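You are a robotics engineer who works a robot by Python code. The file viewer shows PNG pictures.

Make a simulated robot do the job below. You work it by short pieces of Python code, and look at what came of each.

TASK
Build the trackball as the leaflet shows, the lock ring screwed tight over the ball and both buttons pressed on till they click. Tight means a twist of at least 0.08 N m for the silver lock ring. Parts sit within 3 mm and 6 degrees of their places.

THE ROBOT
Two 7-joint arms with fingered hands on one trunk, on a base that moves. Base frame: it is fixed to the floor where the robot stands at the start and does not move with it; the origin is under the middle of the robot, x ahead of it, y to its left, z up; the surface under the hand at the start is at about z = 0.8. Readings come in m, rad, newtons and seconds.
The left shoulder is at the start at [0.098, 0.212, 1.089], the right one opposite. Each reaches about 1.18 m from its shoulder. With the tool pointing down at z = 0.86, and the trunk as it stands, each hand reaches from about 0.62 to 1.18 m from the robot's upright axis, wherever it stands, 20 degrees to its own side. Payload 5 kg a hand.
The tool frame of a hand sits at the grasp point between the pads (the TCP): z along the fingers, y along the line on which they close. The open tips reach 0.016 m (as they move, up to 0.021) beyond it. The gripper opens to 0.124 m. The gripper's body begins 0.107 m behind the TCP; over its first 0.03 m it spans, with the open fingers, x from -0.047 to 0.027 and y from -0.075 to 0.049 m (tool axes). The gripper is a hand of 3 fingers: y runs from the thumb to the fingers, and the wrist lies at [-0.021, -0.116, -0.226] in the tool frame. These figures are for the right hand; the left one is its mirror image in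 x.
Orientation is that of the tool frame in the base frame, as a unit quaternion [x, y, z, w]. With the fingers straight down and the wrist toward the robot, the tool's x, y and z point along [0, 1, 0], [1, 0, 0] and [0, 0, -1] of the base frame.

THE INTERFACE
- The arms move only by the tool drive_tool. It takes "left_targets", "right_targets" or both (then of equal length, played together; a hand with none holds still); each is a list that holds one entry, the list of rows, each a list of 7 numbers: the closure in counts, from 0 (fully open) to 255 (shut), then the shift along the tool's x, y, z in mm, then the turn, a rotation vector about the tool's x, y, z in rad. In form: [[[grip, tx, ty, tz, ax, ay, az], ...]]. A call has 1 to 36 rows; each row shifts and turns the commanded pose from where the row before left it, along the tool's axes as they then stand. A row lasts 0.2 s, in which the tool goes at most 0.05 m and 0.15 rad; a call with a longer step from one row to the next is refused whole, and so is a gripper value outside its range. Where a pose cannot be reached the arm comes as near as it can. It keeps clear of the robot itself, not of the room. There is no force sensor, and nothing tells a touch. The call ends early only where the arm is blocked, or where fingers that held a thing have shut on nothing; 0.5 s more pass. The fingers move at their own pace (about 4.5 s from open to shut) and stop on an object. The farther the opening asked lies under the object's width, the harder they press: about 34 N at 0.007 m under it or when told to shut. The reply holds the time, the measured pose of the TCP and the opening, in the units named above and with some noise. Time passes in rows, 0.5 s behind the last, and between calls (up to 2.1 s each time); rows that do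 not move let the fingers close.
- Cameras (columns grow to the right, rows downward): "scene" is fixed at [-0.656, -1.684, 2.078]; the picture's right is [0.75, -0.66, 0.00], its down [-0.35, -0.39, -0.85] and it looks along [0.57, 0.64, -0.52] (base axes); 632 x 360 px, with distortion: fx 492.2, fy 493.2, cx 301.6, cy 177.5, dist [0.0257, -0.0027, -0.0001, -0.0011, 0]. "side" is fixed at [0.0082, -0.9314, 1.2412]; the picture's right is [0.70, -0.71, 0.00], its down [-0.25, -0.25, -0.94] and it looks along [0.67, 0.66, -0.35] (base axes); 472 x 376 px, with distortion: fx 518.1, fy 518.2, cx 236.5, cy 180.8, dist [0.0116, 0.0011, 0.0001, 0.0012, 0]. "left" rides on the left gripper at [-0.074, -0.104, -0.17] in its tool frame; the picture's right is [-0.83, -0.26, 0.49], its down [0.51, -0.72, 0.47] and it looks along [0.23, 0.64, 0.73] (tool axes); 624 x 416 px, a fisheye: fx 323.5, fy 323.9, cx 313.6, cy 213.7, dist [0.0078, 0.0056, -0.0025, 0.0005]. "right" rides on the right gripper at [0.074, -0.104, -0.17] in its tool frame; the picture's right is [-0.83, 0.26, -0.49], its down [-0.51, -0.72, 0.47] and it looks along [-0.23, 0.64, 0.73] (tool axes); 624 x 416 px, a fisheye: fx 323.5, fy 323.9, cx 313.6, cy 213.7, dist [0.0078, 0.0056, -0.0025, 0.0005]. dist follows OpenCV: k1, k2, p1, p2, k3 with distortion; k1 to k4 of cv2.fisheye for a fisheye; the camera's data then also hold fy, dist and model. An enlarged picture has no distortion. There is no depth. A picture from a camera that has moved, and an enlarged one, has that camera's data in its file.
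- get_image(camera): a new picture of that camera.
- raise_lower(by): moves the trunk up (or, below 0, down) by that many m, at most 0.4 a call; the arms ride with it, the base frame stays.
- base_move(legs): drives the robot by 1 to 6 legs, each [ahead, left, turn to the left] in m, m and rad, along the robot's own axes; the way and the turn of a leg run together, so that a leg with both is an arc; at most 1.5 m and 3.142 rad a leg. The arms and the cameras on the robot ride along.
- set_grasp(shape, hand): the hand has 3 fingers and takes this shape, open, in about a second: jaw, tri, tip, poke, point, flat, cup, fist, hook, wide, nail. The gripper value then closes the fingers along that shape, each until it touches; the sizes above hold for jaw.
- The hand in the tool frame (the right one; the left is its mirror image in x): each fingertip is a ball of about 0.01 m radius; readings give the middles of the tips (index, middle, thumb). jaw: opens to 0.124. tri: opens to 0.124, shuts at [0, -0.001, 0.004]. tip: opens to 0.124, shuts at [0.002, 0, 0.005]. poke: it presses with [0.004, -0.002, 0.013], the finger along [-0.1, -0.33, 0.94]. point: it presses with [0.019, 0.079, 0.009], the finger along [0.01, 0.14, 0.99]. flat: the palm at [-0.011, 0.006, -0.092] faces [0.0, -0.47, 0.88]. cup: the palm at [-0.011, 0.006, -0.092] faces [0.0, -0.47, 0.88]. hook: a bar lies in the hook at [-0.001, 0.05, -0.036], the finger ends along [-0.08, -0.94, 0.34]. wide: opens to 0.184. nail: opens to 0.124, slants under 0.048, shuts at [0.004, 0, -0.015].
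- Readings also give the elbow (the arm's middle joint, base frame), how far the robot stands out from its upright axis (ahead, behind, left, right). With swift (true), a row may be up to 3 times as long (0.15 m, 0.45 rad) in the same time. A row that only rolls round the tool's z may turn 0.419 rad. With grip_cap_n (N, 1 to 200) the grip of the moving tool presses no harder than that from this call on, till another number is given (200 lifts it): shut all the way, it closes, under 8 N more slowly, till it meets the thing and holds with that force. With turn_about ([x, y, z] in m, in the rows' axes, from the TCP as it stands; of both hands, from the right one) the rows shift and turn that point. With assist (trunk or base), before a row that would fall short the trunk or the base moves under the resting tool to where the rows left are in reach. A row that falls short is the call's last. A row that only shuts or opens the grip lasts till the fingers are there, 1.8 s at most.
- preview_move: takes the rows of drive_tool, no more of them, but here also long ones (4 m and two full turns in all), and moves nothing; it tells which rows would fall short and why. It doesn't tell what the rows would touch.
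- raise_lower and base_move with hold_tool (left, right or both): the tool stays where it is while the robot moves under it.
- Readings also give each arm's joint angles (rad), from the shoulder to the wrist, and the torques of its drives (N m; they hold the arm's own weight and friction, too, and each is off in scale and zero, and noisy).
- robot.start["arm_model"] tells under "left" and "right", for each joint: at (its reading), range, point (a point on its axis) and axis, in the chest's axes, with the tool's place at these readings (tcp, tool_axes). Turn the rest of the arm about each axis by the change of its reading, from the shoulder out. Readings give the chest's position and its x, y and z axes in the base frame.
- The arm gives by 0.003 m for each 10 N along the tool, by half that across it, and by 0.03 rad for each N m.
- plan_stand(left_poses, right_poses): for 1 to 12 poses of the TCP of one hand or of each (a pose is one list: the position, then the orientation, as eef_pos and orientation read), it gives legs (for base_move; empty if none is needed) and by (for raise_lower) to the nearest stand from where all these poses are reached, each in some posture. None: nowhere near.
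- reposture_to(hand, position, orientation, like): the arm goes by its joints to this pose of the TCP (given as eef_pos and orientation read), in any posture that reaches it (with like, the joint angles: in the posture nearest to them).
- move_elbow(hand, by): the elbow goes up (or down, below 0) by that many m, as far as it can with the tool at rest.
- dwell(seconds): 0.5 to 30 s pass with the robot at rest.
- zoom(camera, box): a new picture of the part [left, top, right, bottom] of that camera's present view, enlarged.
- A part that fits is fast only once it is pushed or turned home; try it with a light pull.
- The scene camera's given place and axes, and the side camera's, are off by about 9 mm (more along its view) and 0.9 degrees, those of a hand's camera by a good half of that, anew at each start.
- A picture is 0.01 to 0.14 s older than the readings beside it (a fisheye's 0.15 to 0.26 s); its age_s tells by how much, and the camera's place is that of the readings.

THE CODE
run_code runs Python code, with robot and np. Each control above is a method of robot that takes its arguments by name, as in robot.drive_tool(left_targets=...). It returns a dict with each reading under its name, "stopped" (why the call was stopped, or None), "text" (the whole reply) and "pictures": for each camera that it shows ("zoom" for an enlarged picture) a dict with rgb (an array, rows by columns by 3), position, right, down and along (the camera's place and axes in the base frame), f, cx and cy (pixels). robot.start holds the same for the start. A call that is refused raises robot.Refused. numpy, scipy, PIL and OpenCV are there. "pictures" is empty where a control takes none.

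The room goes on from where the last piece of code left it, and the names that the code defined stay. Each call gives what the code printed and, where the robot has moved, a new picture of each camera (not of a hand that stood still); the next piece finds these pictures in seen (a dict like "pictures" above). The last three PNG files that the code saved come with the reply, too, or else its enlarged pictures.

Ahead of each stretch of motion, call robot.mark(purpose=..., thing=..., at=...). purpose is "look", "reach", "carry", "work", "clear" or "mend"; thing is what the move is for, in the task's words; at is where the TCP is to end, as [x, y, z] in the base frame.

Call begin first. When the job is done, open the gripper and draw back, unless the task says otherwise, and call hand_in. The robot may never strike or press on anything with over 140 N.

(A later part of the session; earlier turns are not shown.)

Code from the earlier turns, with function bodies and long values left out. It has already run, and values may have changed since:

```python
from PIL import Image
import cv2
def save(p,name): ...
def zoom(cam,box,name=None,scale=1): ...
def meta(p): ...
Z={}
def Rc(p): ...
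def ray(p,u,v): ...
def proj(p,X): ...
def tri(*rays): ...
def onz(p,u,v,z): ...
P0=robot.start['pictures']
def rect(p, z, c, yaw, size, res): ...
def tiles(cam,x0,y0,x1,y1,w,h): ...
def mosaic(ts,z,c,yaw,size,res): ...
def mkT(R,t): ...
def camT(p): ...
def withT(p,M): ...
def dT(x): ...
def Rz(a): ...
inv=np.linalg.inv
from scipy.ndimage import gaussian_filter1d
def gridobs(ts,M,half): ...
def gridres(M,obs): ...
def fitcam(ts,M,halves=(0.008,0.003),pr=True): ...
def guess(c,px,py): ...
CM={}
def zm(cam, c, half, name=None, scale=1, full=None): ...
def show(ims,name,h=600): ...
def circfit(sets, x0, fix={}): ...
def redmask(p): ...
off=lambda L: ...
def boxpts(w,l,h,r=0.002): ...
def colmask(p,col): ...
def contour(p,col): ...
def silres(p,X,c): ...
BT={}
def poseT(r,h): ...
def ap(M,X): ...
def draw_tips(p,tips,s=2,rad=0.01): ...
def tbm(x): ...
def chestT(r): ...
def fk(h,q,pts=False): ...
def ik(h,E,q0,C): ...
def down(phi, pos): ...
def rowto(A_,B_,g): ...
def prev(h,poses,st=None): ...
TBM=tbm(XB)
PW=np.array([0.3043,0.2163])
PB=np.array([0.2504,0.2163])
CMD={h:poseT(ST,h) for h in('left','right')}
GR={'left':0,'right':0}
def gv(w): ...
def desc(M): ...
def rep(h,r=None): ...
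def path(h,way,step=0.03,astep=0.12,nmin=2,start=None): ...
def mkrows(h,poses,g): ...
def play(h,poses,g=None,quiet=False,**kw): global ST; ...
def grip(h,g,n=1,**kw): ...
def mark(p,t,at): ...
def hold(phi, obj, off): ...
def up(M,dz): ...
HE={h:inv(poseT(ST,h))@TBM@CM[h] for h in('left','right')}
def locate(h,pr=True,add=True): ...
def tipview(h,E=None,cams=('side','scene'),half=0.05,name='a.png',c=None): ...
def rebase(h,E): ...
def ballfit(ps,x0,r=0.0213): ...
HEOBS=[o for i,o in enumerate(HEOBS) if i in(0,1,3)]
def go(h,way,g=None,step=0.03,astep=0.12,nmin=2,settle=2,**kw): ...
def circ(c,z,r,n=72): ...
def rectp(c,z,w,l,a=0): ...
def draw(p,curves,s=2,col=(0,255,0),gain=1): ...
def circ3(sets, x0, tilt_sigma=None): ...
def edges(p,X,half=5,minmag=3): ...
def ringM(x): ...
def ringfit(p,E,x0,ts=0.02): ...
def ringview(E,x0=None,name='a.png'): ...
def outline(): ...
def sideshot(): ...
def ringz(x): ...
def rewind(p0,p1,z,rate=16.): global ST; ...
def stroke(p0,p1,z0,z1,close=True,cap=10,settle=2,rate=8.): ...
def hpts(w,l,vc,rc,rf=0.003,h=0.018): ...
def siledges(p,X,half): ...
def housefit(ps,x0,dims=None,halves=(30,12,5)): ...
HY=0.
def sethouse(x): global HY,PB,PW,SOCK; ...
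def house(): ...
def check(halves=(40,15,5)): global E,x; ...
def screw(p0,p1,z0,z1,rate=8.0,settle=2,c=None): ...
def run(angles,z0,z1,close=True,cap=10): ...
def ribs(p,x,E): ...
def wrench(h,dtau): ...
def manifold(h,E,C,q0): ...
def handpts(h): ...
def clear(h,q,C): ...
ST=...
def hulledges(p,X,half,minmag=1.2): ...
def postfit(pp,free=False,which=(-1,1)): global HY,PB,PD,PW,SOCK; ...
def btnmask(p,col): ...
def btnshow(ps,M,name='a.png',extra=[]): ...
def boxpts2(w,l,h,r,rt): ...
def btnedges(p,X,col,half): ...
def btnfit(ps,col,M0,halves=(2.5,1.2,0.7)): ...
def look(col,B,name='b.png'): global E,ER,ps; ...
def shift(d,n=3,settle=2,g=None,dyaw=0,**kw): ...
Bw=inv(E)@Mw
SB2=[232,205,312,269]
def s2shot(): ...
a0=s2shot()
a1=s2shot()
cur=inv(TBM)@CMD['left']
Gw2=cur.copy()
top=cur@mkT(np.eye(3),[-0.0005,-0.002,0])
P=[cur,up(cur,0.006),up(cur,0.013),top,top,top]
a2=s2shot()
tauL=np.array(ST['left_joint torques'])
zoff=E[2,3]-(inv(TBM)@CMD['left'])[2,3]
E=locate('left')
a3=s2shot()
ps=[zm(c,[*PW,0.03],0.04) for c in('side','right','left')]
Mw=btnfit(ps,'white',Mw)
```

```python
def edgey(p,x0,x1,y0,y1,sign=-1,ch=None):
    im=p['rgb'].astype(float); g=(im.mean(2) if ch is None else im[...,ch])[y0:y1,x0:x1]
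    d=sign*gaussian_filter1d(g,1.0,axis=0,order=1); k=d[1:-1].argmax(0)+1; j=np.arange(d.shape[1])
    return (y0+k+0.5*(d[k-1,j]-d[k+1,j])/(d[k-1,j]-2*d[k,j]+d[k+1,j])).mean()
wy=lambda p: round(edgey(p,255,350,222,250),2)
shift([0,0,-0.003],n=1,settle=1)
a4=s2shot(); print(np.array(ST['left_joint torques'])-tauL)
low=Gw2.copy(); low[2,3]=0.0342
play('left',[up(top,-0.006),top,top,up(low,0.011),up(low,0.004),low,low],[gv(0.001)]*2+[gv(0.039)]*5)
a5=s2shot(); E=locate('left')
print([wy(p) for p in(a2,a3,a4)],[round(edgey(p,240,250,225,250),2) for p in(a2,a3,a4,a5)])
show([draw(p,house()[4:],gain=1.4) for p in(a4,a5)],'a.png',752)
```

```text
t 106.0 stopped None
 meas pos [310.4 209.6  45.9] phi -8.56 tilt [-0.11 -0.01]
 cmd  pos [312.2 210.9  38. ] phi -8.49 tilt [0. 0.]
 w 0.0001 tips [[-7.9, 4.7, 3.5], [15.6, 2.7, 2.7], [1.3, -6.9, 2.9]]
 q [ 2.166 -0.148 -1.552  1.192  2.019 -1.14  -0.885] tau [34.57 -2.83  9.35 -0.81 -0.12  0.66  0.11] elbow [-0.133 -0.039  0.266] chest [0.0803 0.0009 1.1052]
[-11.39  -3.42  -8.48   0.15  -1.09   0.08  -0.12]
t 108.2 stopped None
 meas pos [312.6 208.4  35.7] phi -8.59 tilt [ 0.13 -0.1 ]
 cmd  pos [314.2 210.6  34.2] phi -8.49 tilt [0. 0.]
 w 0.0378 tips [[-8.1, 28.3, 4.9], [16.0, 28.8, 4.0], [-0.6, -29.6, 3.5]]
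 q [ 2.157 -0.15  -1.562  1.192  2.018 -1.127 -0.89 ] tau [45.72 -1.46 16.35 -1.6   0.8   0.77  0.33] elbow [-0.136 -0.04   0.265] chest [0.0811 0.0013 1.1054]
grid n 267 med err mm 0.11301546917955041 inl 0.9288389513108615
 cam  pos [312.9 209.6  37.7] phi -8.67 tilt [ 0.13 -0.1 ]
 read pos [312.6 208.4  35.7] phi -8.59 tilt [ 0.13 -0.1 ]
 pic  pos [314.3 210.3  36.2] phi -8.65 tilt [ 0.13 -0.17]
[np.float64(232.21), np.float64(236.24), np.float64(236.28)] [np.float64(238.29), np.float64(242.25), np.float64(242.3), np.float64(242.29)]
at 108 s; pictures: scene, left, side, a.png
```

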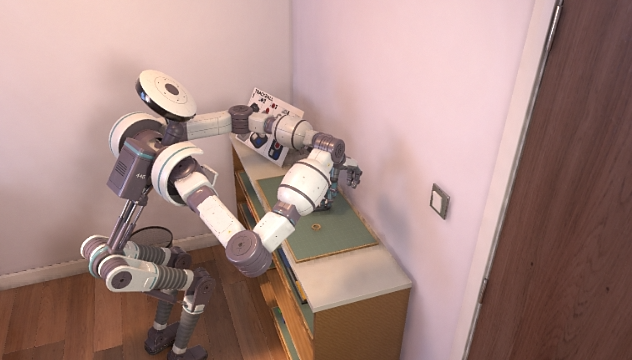

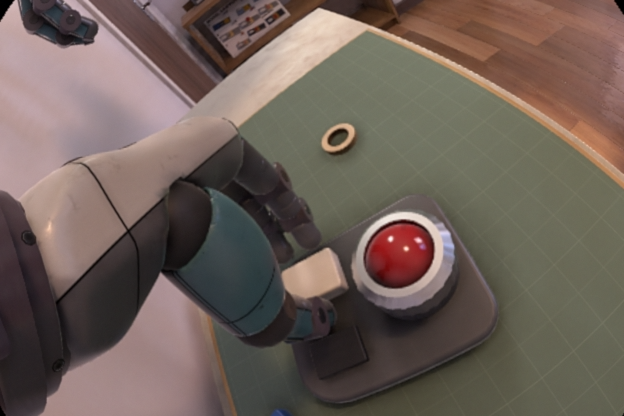

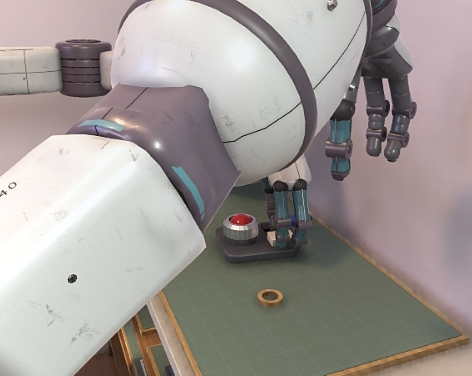

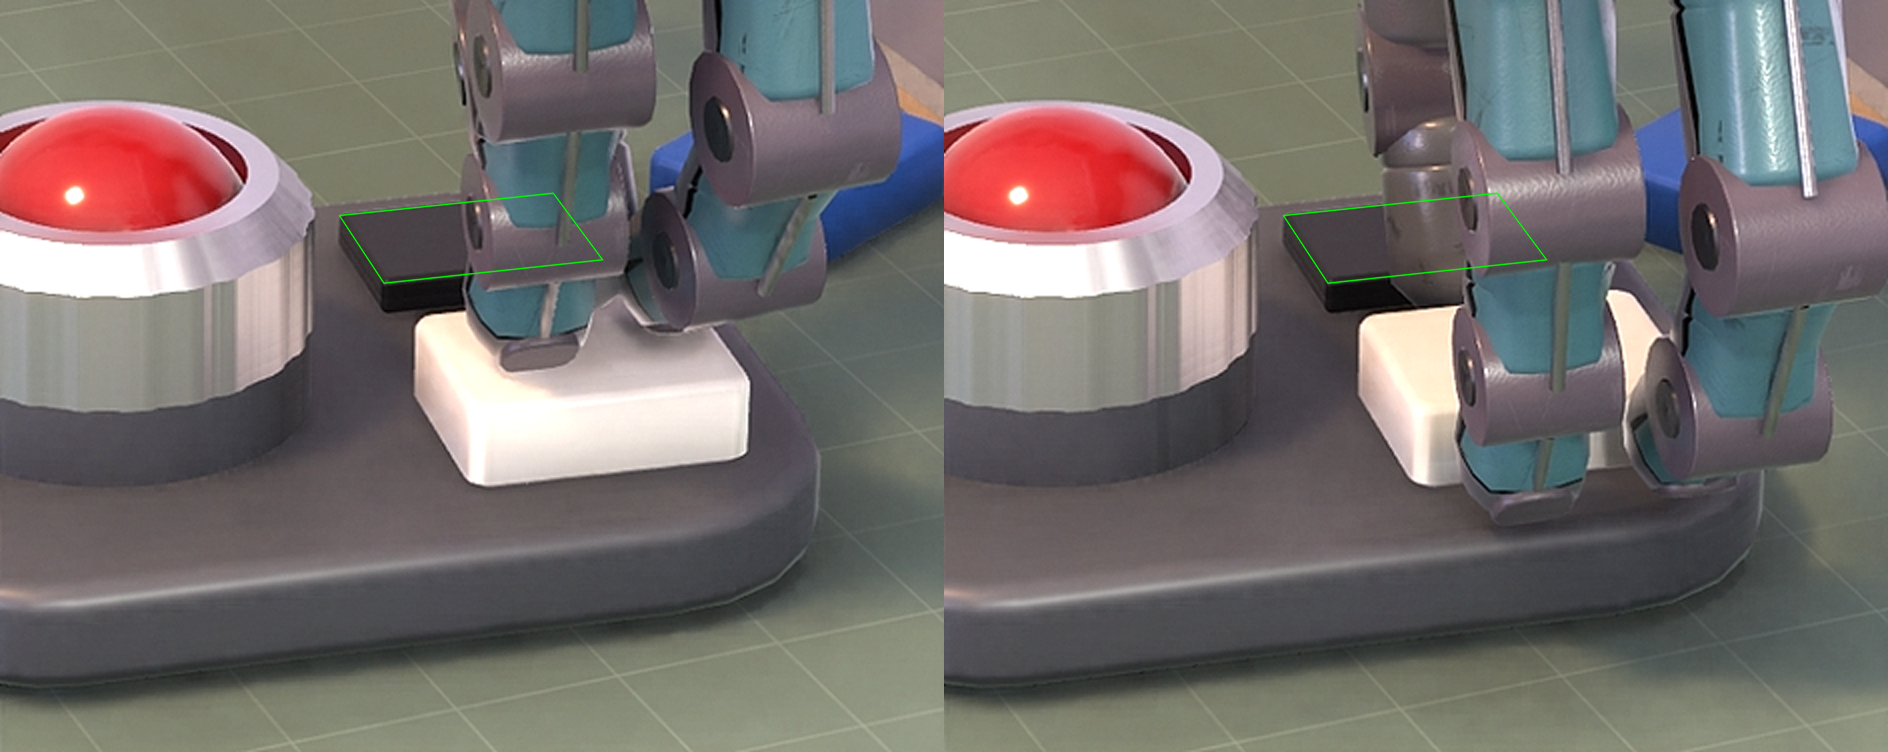

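```python
l0=up(low,-0.0004)
play('left',[l0,l0,up(low,0.0012),up(low,0.0026),up(low,0.0026),up(low,0.0026)],[GR['left']]+[gv(0.020)]*5,grip_cap_n=8)
a6=s2shot(); E=locate('left')
print([round(edgey(p,240,250,225,250),2) for p in(a5,a6)],'housing edge',[round(edgey(p,300,380,262,296),2) for p in(a5,a6)],'post',[round(edgey(p,195,220,150,162,1),2) for p in(a5,a6)])
print(np.array(ST['left_joint torques'])-tauL)
show([draw(p,house()[4:],gain=1.4) for p in(a5,a6)],'a.png',752)
Image.fromarray(cv2.resize((128+3*(a6['rgb'].astype(float)-a5['rgb'])).clip(0,255).astype(np.uint8),None,fx=2,fy=2)).save('b.png')
```

```text
t 110.1 stopped None
 meas pos [313.3 210.2  37.6] phi -8.59 tilt [ 0.13 -0.1 ]
 cmd  pos [314.2 210.6  36.8] phi -8.49 tilt [0. 0.]
 w 0.0283 tips [[-9.4, 21.9, 4.7], [16.3, 22.9, 4.8], [-0.6, -25.7, 3.0]]
 q [ 2.157 -0.148 -1.56   1.194  2.018 -1.129 -0.888] tau [46.22 -2.15 18.38 -0.58  0.88  0.99  0.23] elbow [-0.136 -0.04   0.265] chest [0.0812 0.0011 1.1054]
grid n 267 med err mm 0.11453250249357505 inl 0.9250936329588015
 cam  pos [312.2 210.2  36.4] phi -8.63 tilt [ 0.15 -0.06]
 read pos [313.3 210.2  37.6] phi -8.59 tilt [ 0.13 -0.1 ]
 pic  pos [314.2 211.1  37.2] phi -8.70 tilt [ 0.11 -0.19]
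[np.float64(242.29), np.float64(237.03)] housing edge [np.float64(271.44), np.float64(277.13)] post [np.float64(156.25), np.float64(152.16)]
[ 0.26 -2.74  0.55  0.38 -0.09  0.41  0.  ]
at 110 s; pictures: scene, left, side, a.png, b.png
```

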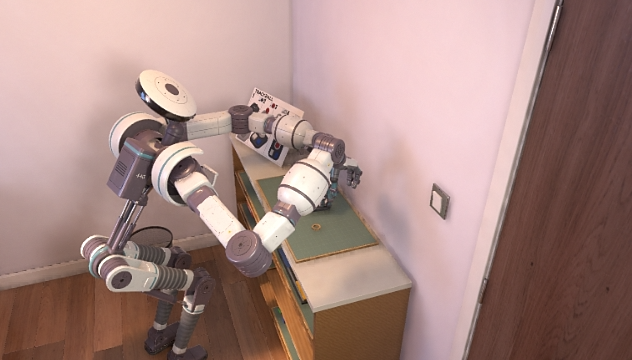

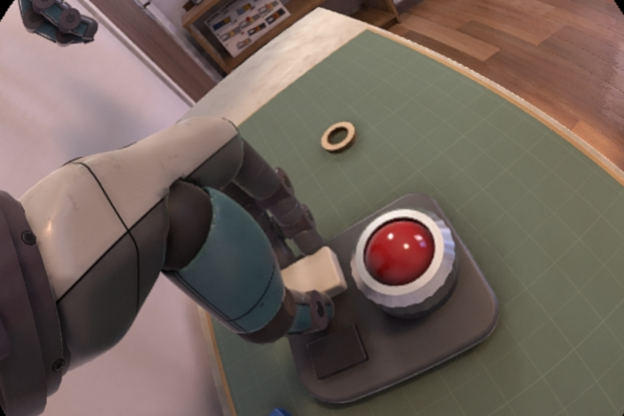

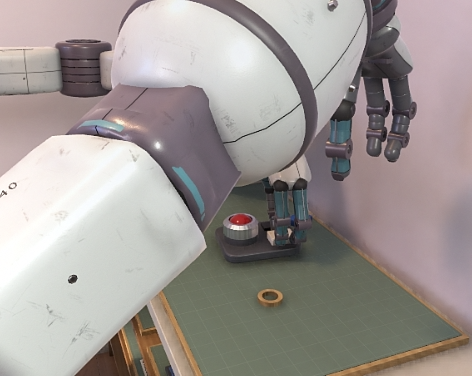

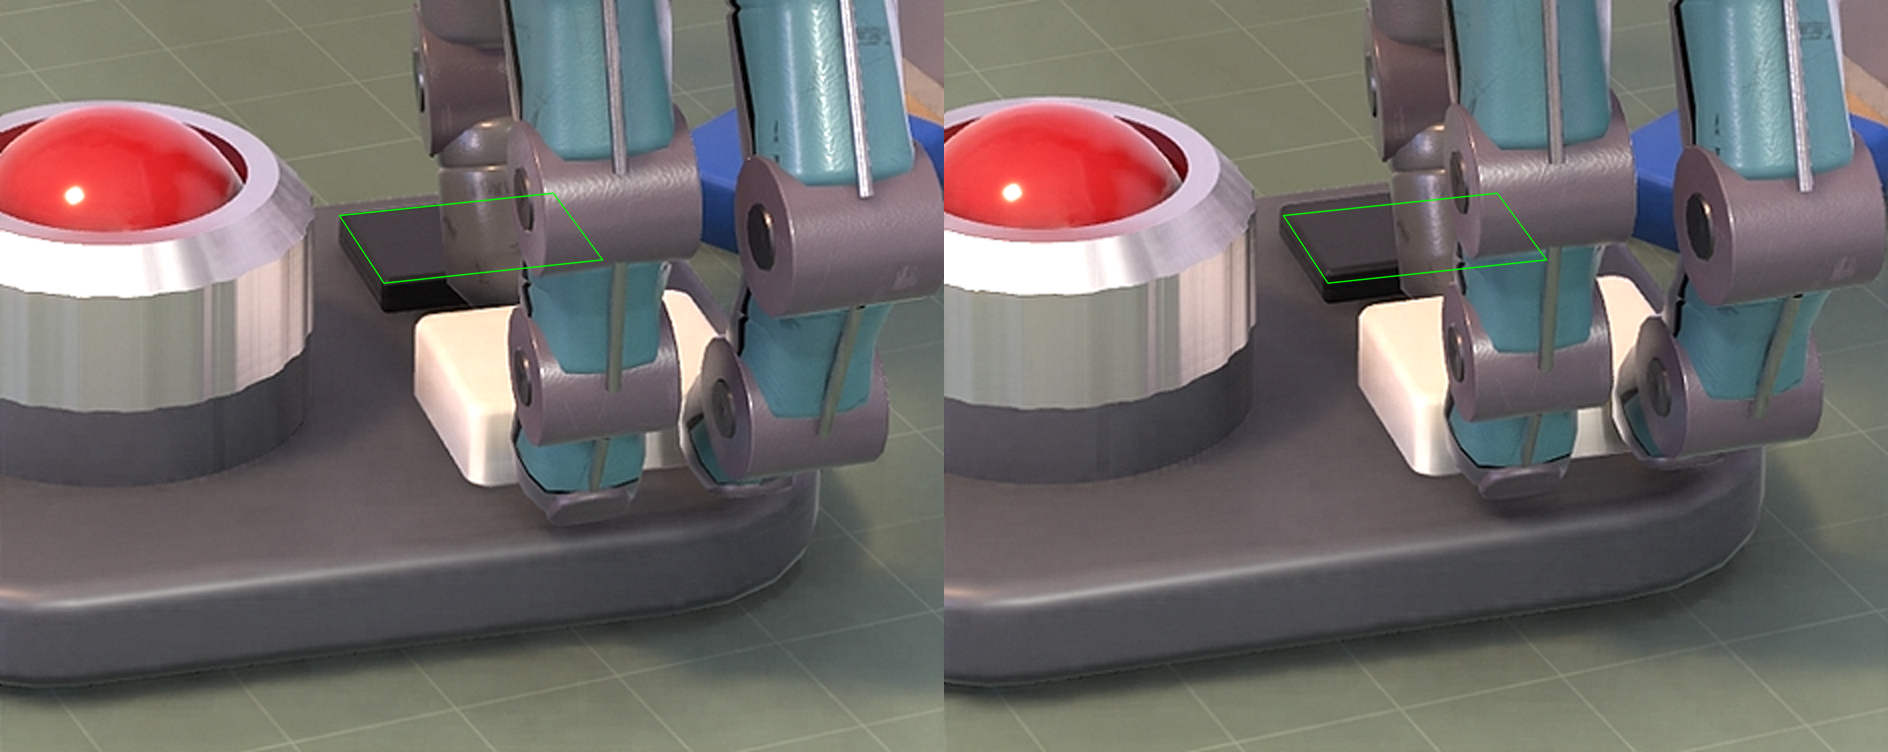

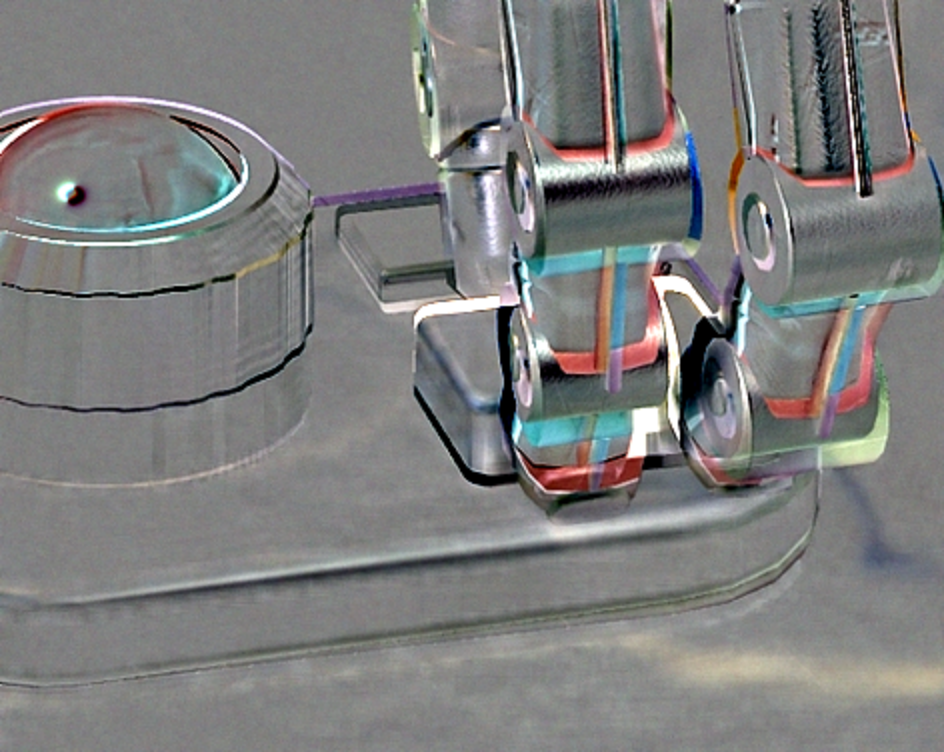

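```python
rw=withT(Z['r_w'],HEOBS[1][2]); print(HEOBS[1][0])
for uv in[(766,574),(935,649)]: print('skirting foot',onz(rw,uv[0]/1.5,uv[1]/1.5,-0.812))
for uv in[(768,562),(935,627)]: print('skirting top',onz(rw,uv[0]/1.5,uv[1]/1.5,-0.73))
wr=withT(Z['wall_r'],HEOBS[1][2])
for uv in[(100,190),(400,535),(735,930)]: print('table back edge',onz(wr,uv[0]/1.5,uv[1]/1.5,-0.012))
ER=locate('right',pr=False)
hv=[zm('right',E[:3,3]+[0.02,0,0.08],0.11),zm('side',E[:3,3]+[0.02,0,0.05],0.08)]
def boxw(x,y0,y1,z0,z1): return ap(E,np.array([[x,y0,z0],[x,y1,z0],[x,y1,z1],[x,y0,z1],[x,y0,z0]]))
show([draw(p,[boxw(0.037,0,0.06,0,-0.13),boxw(0.037,0,0.03,0,-0.065)],gain=1.3) for p in hv],'a.png',800)
```

```text
right
skirting foot [ 1.4238  0.4511 -0.812 ]
skirting foot [ 2.1831  0.7257 -0.812 ]
skirting top [ 1.3553  0.4577 -0.73  ]
skirting top [ 2.0654  0.7429 -0.73  ]
table back edge [-0.208   0.3561 -0.012 ]
table back edge [ 0.0287  0.3577 -0.012 ]
table back edge [ 0.2867  0.3562 -0.012 ]
at 110 s; pictures: a.png
```

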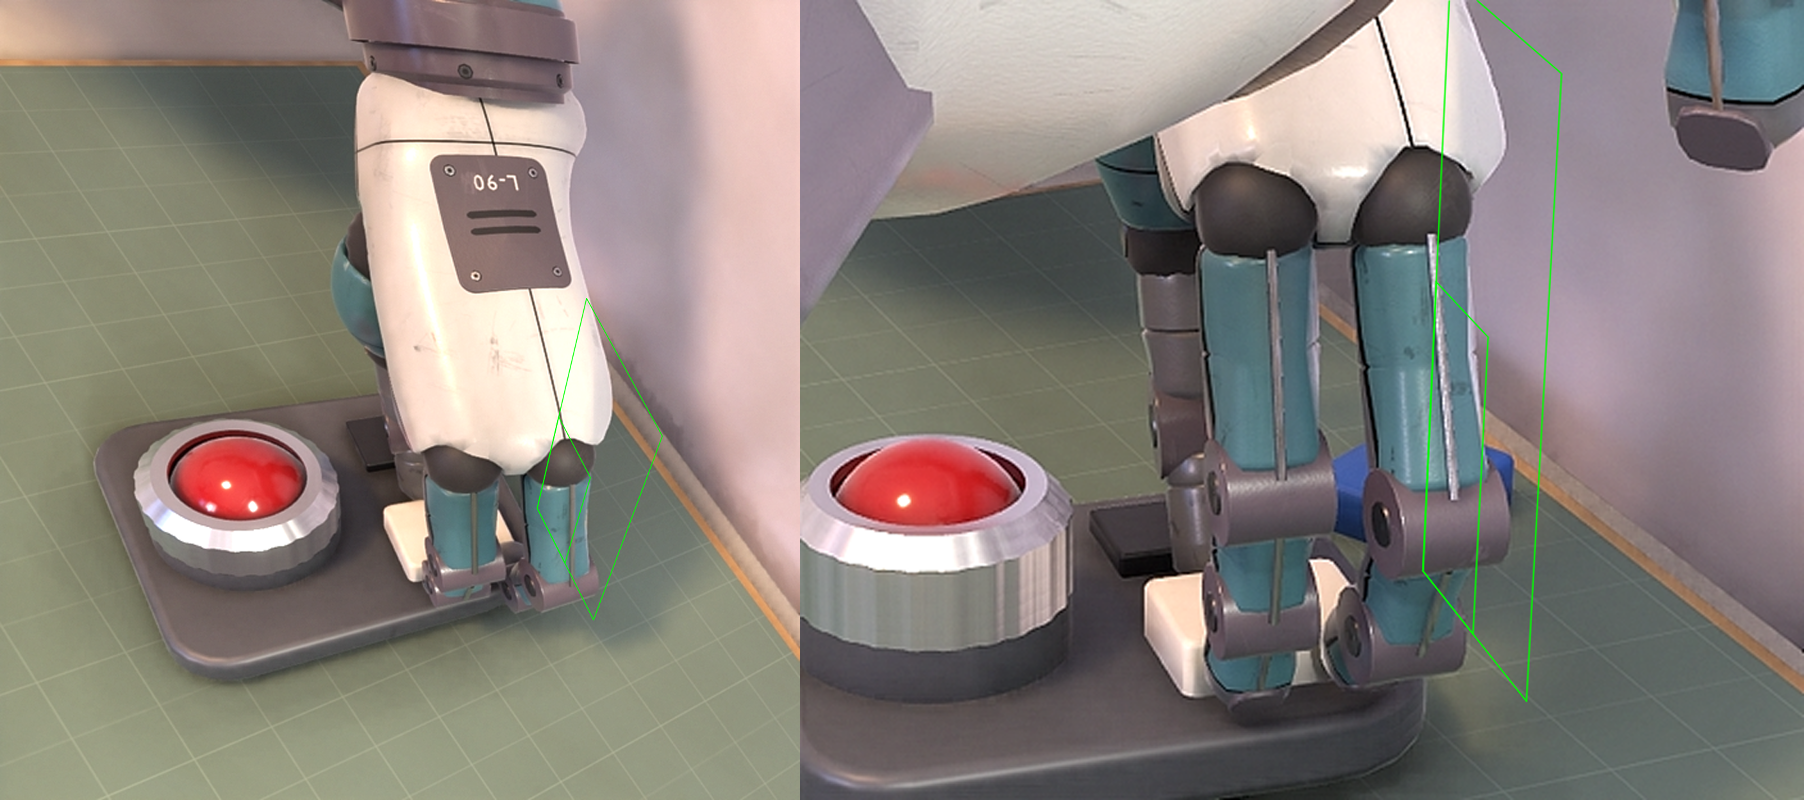

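```python
Gbl=hold(26.5,[*BT['blue'][:2],0],[0.003,-0.0015,0.0168])
for nm,a,b in[('pip',(592,580),(697,520)),('palm',(610,400),(705,130)),('cuff',(578,40),None)]:
    if b is None: continue
    X,e=tri(ray(hv[0],a[0]*624/800,a[1]*624/800),ray(hv[1],b[0]*376/800,b[1]*376/800)); t=ap(inv(E),X); print(nm,t,e,ap(Gbl,t))
o=[o for o in HEOBS if o[0]=='right' and abs(np.degrees(np.arctan2(*(o[2]@inv(HE['right']))[1::-1,1]))-50.01)<0.1]
pc0=withT(P0['scene'],CM['scene'])
print('switch',tri(ray(withT(P0['right'],o[0][2]),613,42),ray(pc0,438,201)))
q,e=ik('left',TBM@Gbl,np.array(ST['left_joint angles']),chestT(ST)); print(clear('left',q,chestT(ST)))
```

```text
pip [ 0.0287  0.0612 -0.0403] [0.1, 0.1] [0.268  0.3467 0.0571]
palm [ 0.0395  0.026  -0.1064] [0.6, 0.6] [0.2317 0.3406 0.1232]
switch (array([0.8985, 0.3614, 0.3842]), [2.2, 2.2])
leaf 0.099 hand-leaf 0.275 table 0.164 wall 0.039 hand vmax 0.367 elbow [-0.2  -0.05  0.29] q [ 2.21 -0.02 -1.69  1.24  1.83 -0.85 -0.34]
at 110 s; pictures: none, as the robot has not moved
```

```python
BL=BT['blue'][:2]
Gbl=hold(26.5,[*BL,0],[0.0035,-0.002,0.0165])
mark('clear','white button',up(low,0.025)[:3,3])
play('left',[up(low,0.001),low,low,low],[GR['left']]*3+[gv(0.040)],quiet=True)
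mark('reach','blue button',Gbl[:3,3])
go('left',[up(low,0.024),hold(15,[0.25,0.27,0.042],[0.0035,-0.002,0.0165]),up(Gbl,0.02)],None,step=0.022,astep=0.11,settle=2)
E=locate('left'); ER=locate('right',pr=False)
ps=tipview('left',E,cams=('side','left'),half=0.045,c=[*BL,0.02],name='b.png')
pp=[zm(c,[*PB,0.02],0.045) for c in('side','right','left')]
postfit(pp,which=(-1,)); show([draw(p,house()[4:],gain=1.5) for p in pp],'a.png',600)
```

```text
t 114.7 stopped None
 meas pos [226.1 293.2  35.3] phi 26.43 tilt [-0.3   0.11]
 cmd  pos [226.7 293.5  36.5] phi 26.50 tilt [0. 0.]
 w 0.0424 tips [[-8.6, 29.5, 5.5], [16.1, 29.5, 3.6], [-0.3, -30.8, 2.6]]
 q [ 2.253 -0.021 -1.695  1.244  1.864 -0.853 -0.337] tau [48.44  0.98 17.41 -3.82  0.3   1.23  0.07] elbow [-0.195 -0.054  0.303] chest [0.0808 0.0004 1.1044]
grid n 334 med err mm 0.09557777066443451 inl 0.9670658682634731
 cam  pos [227.8 293.8  36.2] phi 26.36 tilt [-0.17  0.09]
 read pos [226.1 293.2  35.3] phi 26.43 tilt [-0.3   0.11]
 pic  pos [227.8 292.8  36.5] phi 26.31 tilt [-0.14 -0.04]
tips [[258.0, 299.2, 30.6], [247.0, 321.3, 32.6], [200.3, 279.8, 33.7]]
posts W [310.26 212.8 ] B [256.8  220.37] yaw -8.06 dims [0.0247 0.0348 0.0056 0.054 ] sock [274.5 153.1] 353 0.119
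at 115 s; pictures: scene, left, side, b.png, a.png
```

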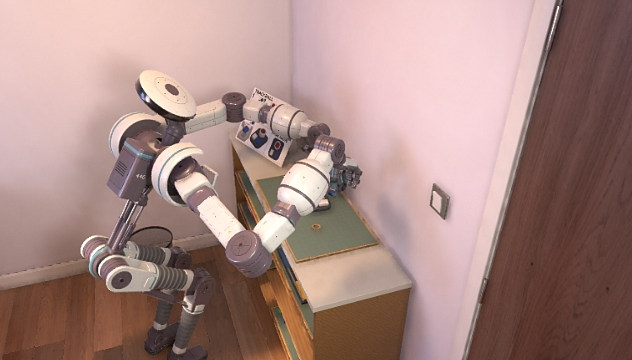

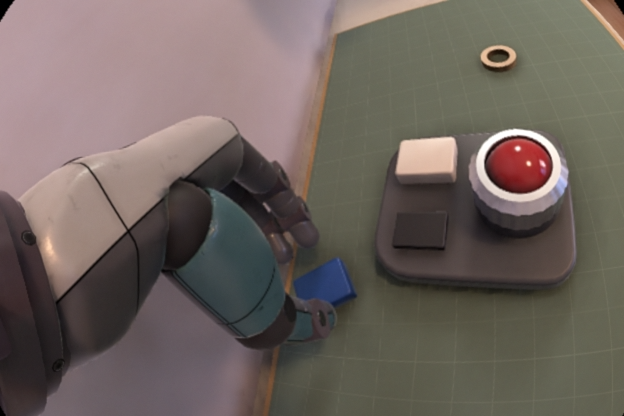

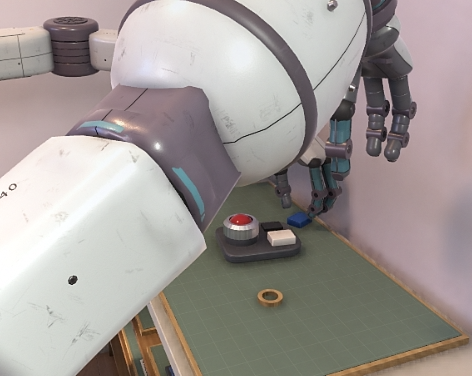

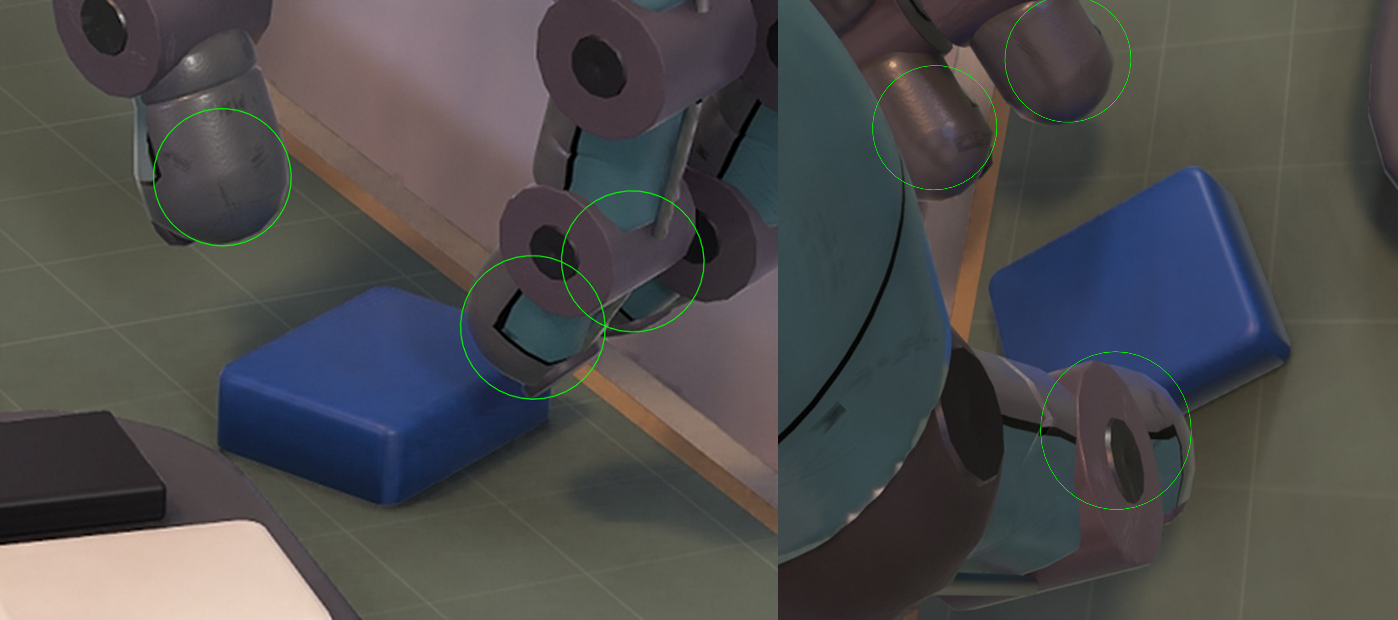

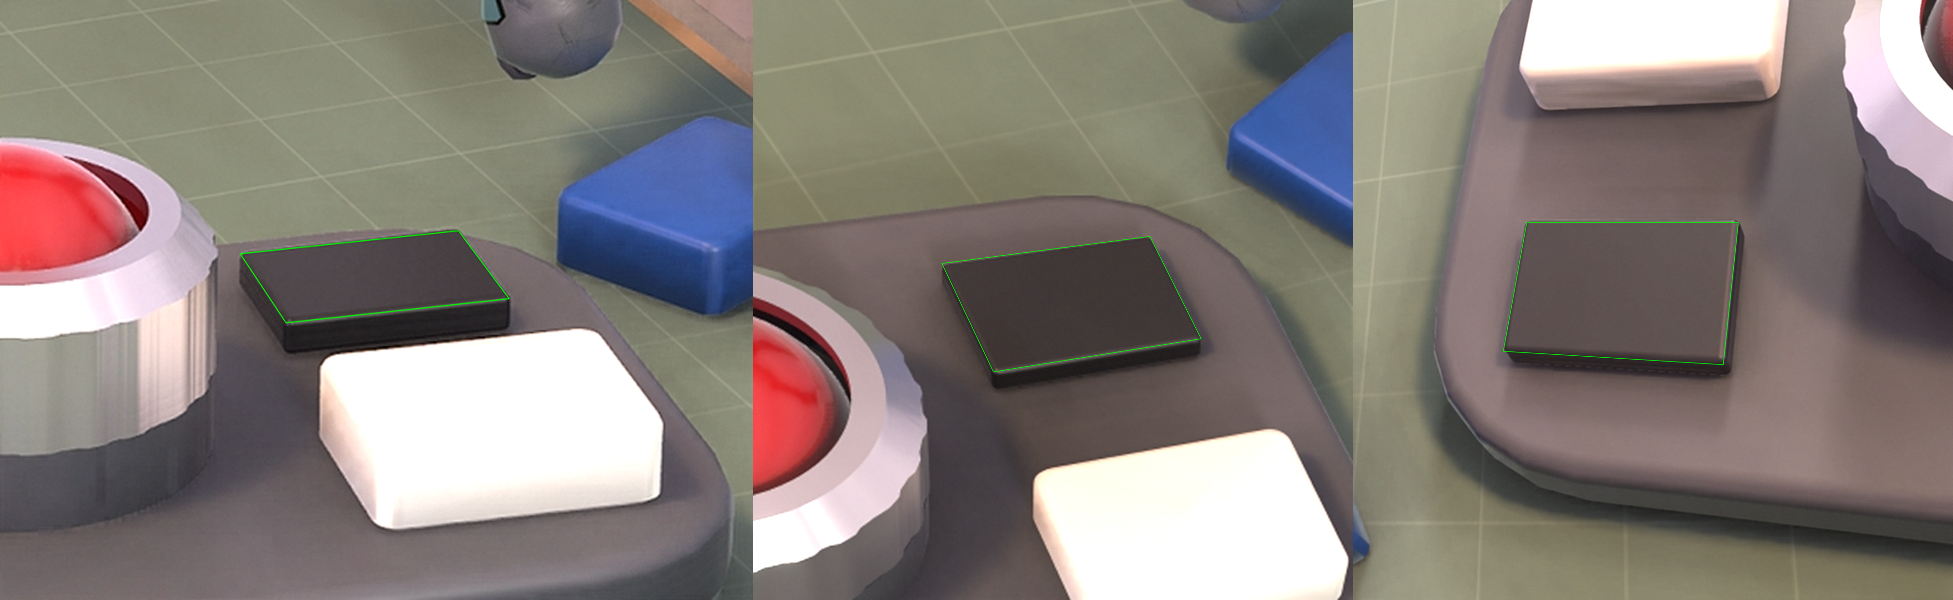

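```python
rebase('left',E)
Gbl=hold(26.6,[*BL,0],[0.0033,-0.0015,0.0164])
P=path('left',[Gbl],step=0.012)
play('left',P+[Gbl]*3,[GR['left']]*(len(P)+1)+[gv(0.020)]*2,grip_cap_n=12)
Mb=look('blue',inv(Gbl)@mkT(Rz(np.radians(26.5)),[*BL,0]))
```

```text
t 117.2 stopped None
 meas pos [223.  292.1  16.6] phi 26.43 tilt [-0.3   0.11]
 cmd  pos [226.2 293.4  16.4] phi 26.60 tilt [0. 0.]
 w 0.0288 tips [[-7.9, 23.5, 5.1], [14.2, 23.1, 5.4], [0.3, -23.1, 3.3]]
 q [ 2.227 -0.017 -1.702  1.244  1.843 -0.84  -0.342] tau [46.05  0.85 16.02 -1.8   0.09  1.08  0.26] elbow [-0.194 -0.055  0.294] chest [0.0808 0.0003 1.1044]
grid n 297 med err mm 0.09442706361995068 inl 0.9562289562289562
 cam  pos [225.2 292.9  16.3] phi 26.32 tilt [-0.18  0.16]
 read pos [223.  292.1  16.6] phi 26.43 tilt [-0.3   0.11]
 pic  pos [225.6 292.2  16. ] phi 26.21 tilt [-0.19  0.02]
blue at [222.63 294.38   0.57] yaw,about v,about u [27.42  0.77 -0.52] inl 320 / 411
in tool [ 2.38 -1.68 15.75]
at 117 s; pictures: scene, left, side, b.png
```

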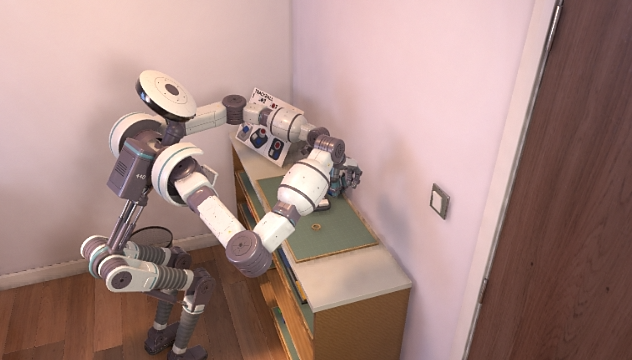

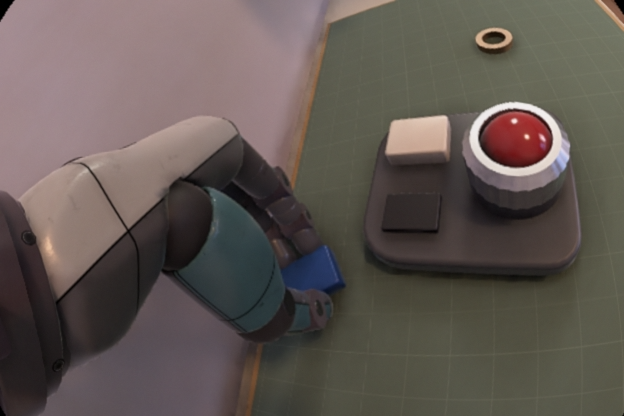

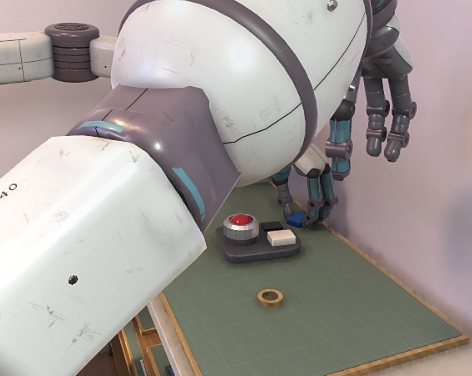

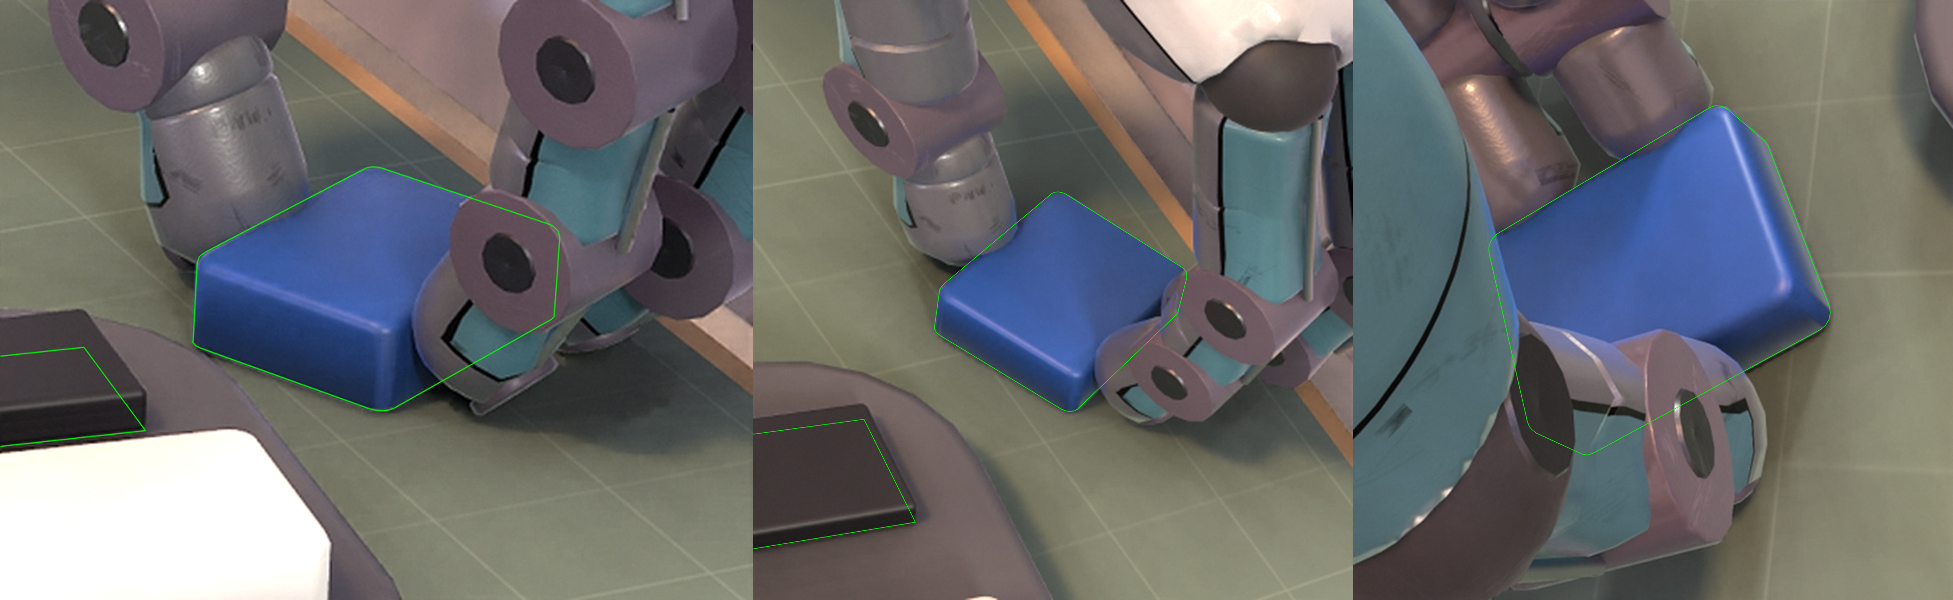

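```python
for nm,a,b in[('index dip',(510,262),(416,380)),('middle dip',(668,250),(509,354))]:
    X,e=tri(ray(ps[0],a[0]*376/600,a[1]*376/600),ray(ps[1],b[0]*624/600,b[1]*624/600)); print(nm,ap(inv(E),X),e)
Bb=inv(E)@Mb; bo=Bb[:3,3].copy(); rebase('left',E)
Pbl=hold(np.degrees(HY)-0.7,[*PB,0.0181],bo)
mark('carry','blue button',Pbl[:3,3])
cur=inv(TBM)@CMD['left']
go('left',[up(cur,0.03),hold(5,[0.245,0.245,0.046],bo),up(Pbl,0.018)],None,step=0.02,astep=0.11,settle=3)
Mb=look('blue',Bb); print(PB-Mb[:2,3])
```

```text
index dip [-0.0171  0.0322 -0.011 ] [0.0, 0.0]
middle dip [ 0.0056  0.0404 -0.0072] [0.5, 0.5]
t 119.7 stopped None
 meas pos [257.1 217.2  52.2] phi -8.59 tilt [0. 0.]
 cmd  pos [258.1 217.8  51.9] phi -8.76 tilt [0. 0.]
 w 0.029 tips [[-7.9, 23.5, 5.1], [17.0, 23.3, 3.8], [0.4, -25.0, 2.5]]
 q [ 2.168 -0.059 -1.541  1.234  2.035 -1.168 -0.927] tau [48.4   0.1  17.18 -2.19  0.95  0.74  0.42] elbow [-0.178 -0.048  0.267] chest [0.0815 0.0011 1.1053]
grid n 346 med err mm 0.10058267952340466 inl 0.9335260115606936
 cam  pos [256.1 217.2  51.7] phi -8.63 tilt [0.17 0.15]
 read pos [257.1 217.2  52.2] phi -8.59 tilt [0. 0.]
 pic  pos [258.3 218.6  51.6] phi -8.69 tilt [ 0.09 -0.  ]
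blue at [254.99 220.13  36.16] yaw,about v,about u [-7.51 -0.71  1.89] inl 178 / 283
in tool [ 2.68 -1.62 15.55]
[0.0018 0.0002]
at 120 s; pictures: scene, left, side, b.png
```

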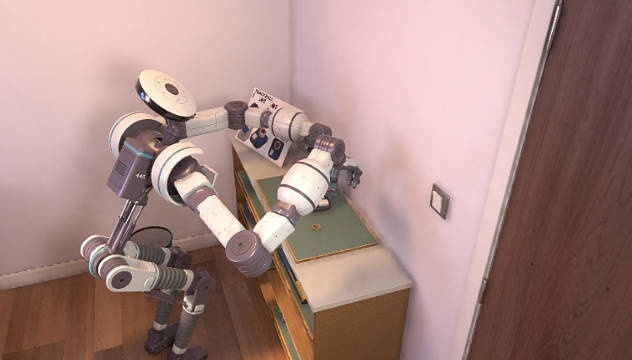

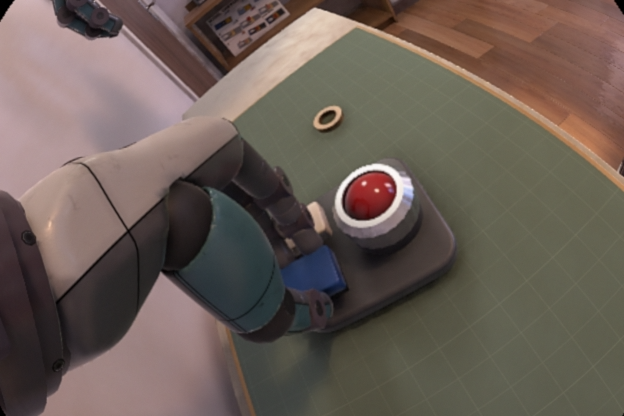

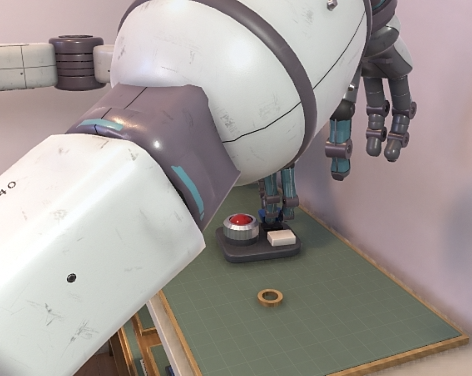

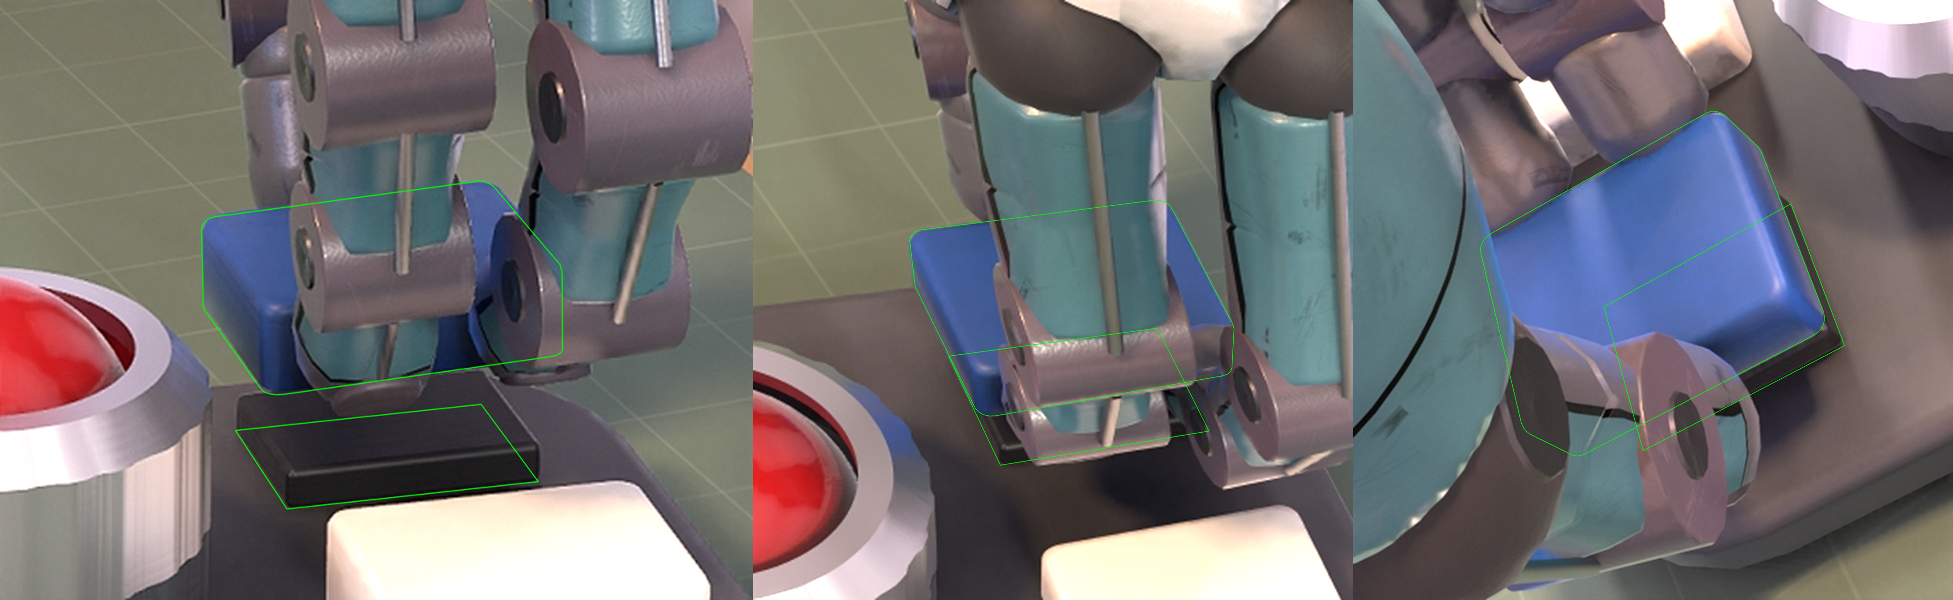

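```python
Bb=inv(E)@Mb
shift(np.array([*PB,0.0247])-Mb[:3,3],n=4,settle=3,dyaw=-0.4)
Mb=look('blue',Bb); print(PB-Mb[:2,3])
```

```text
t 121.2 stopped None
 meas pos [259.  217.9  42.2] phi -9.17 tilt [0.1  0.13]
 cmd  pos [259.9 218.   40.4] phi -9.16 tilt [0. 0.]
 w 0.0286 tips [[-9.1, 22.1, 4.9], [17.0, 23.3, 3.8], [0.4, -25.0, 2.5]]
 q [ 2.154 -0.066 -1.543  1.227  2.028 -1.168 -0.939] tau [45.35 -0.53 16.44 -0.51  0.91  0.53  0.28] elbow [-0.172 -0.049  0.259] chest [0.0815 0.0011 1.1053]
grid n 326 med err mm 0.10136420254297507 inl 0.9355828220858896
 cam  pos [258.9 217.3  41.9] phi -9.12 tilt [0.15 0.12]
 read pos [259.  217.9  42.2] phi -9.17 tilt [0.1  0.13]
 pic  pos [258.7 219.   41.1] phi -9.18 tilt [ 0.06 -0.01]
blue at [257.37 220.13  26.29] yaw,about v,about u [-7.86 -1.32  0.32] inl 187 / 278
in tool [ 2.53 -1.98 15.59]
[-0.0006  0.0002]
at 121 s; pictures: scene, left, side, b.png
```

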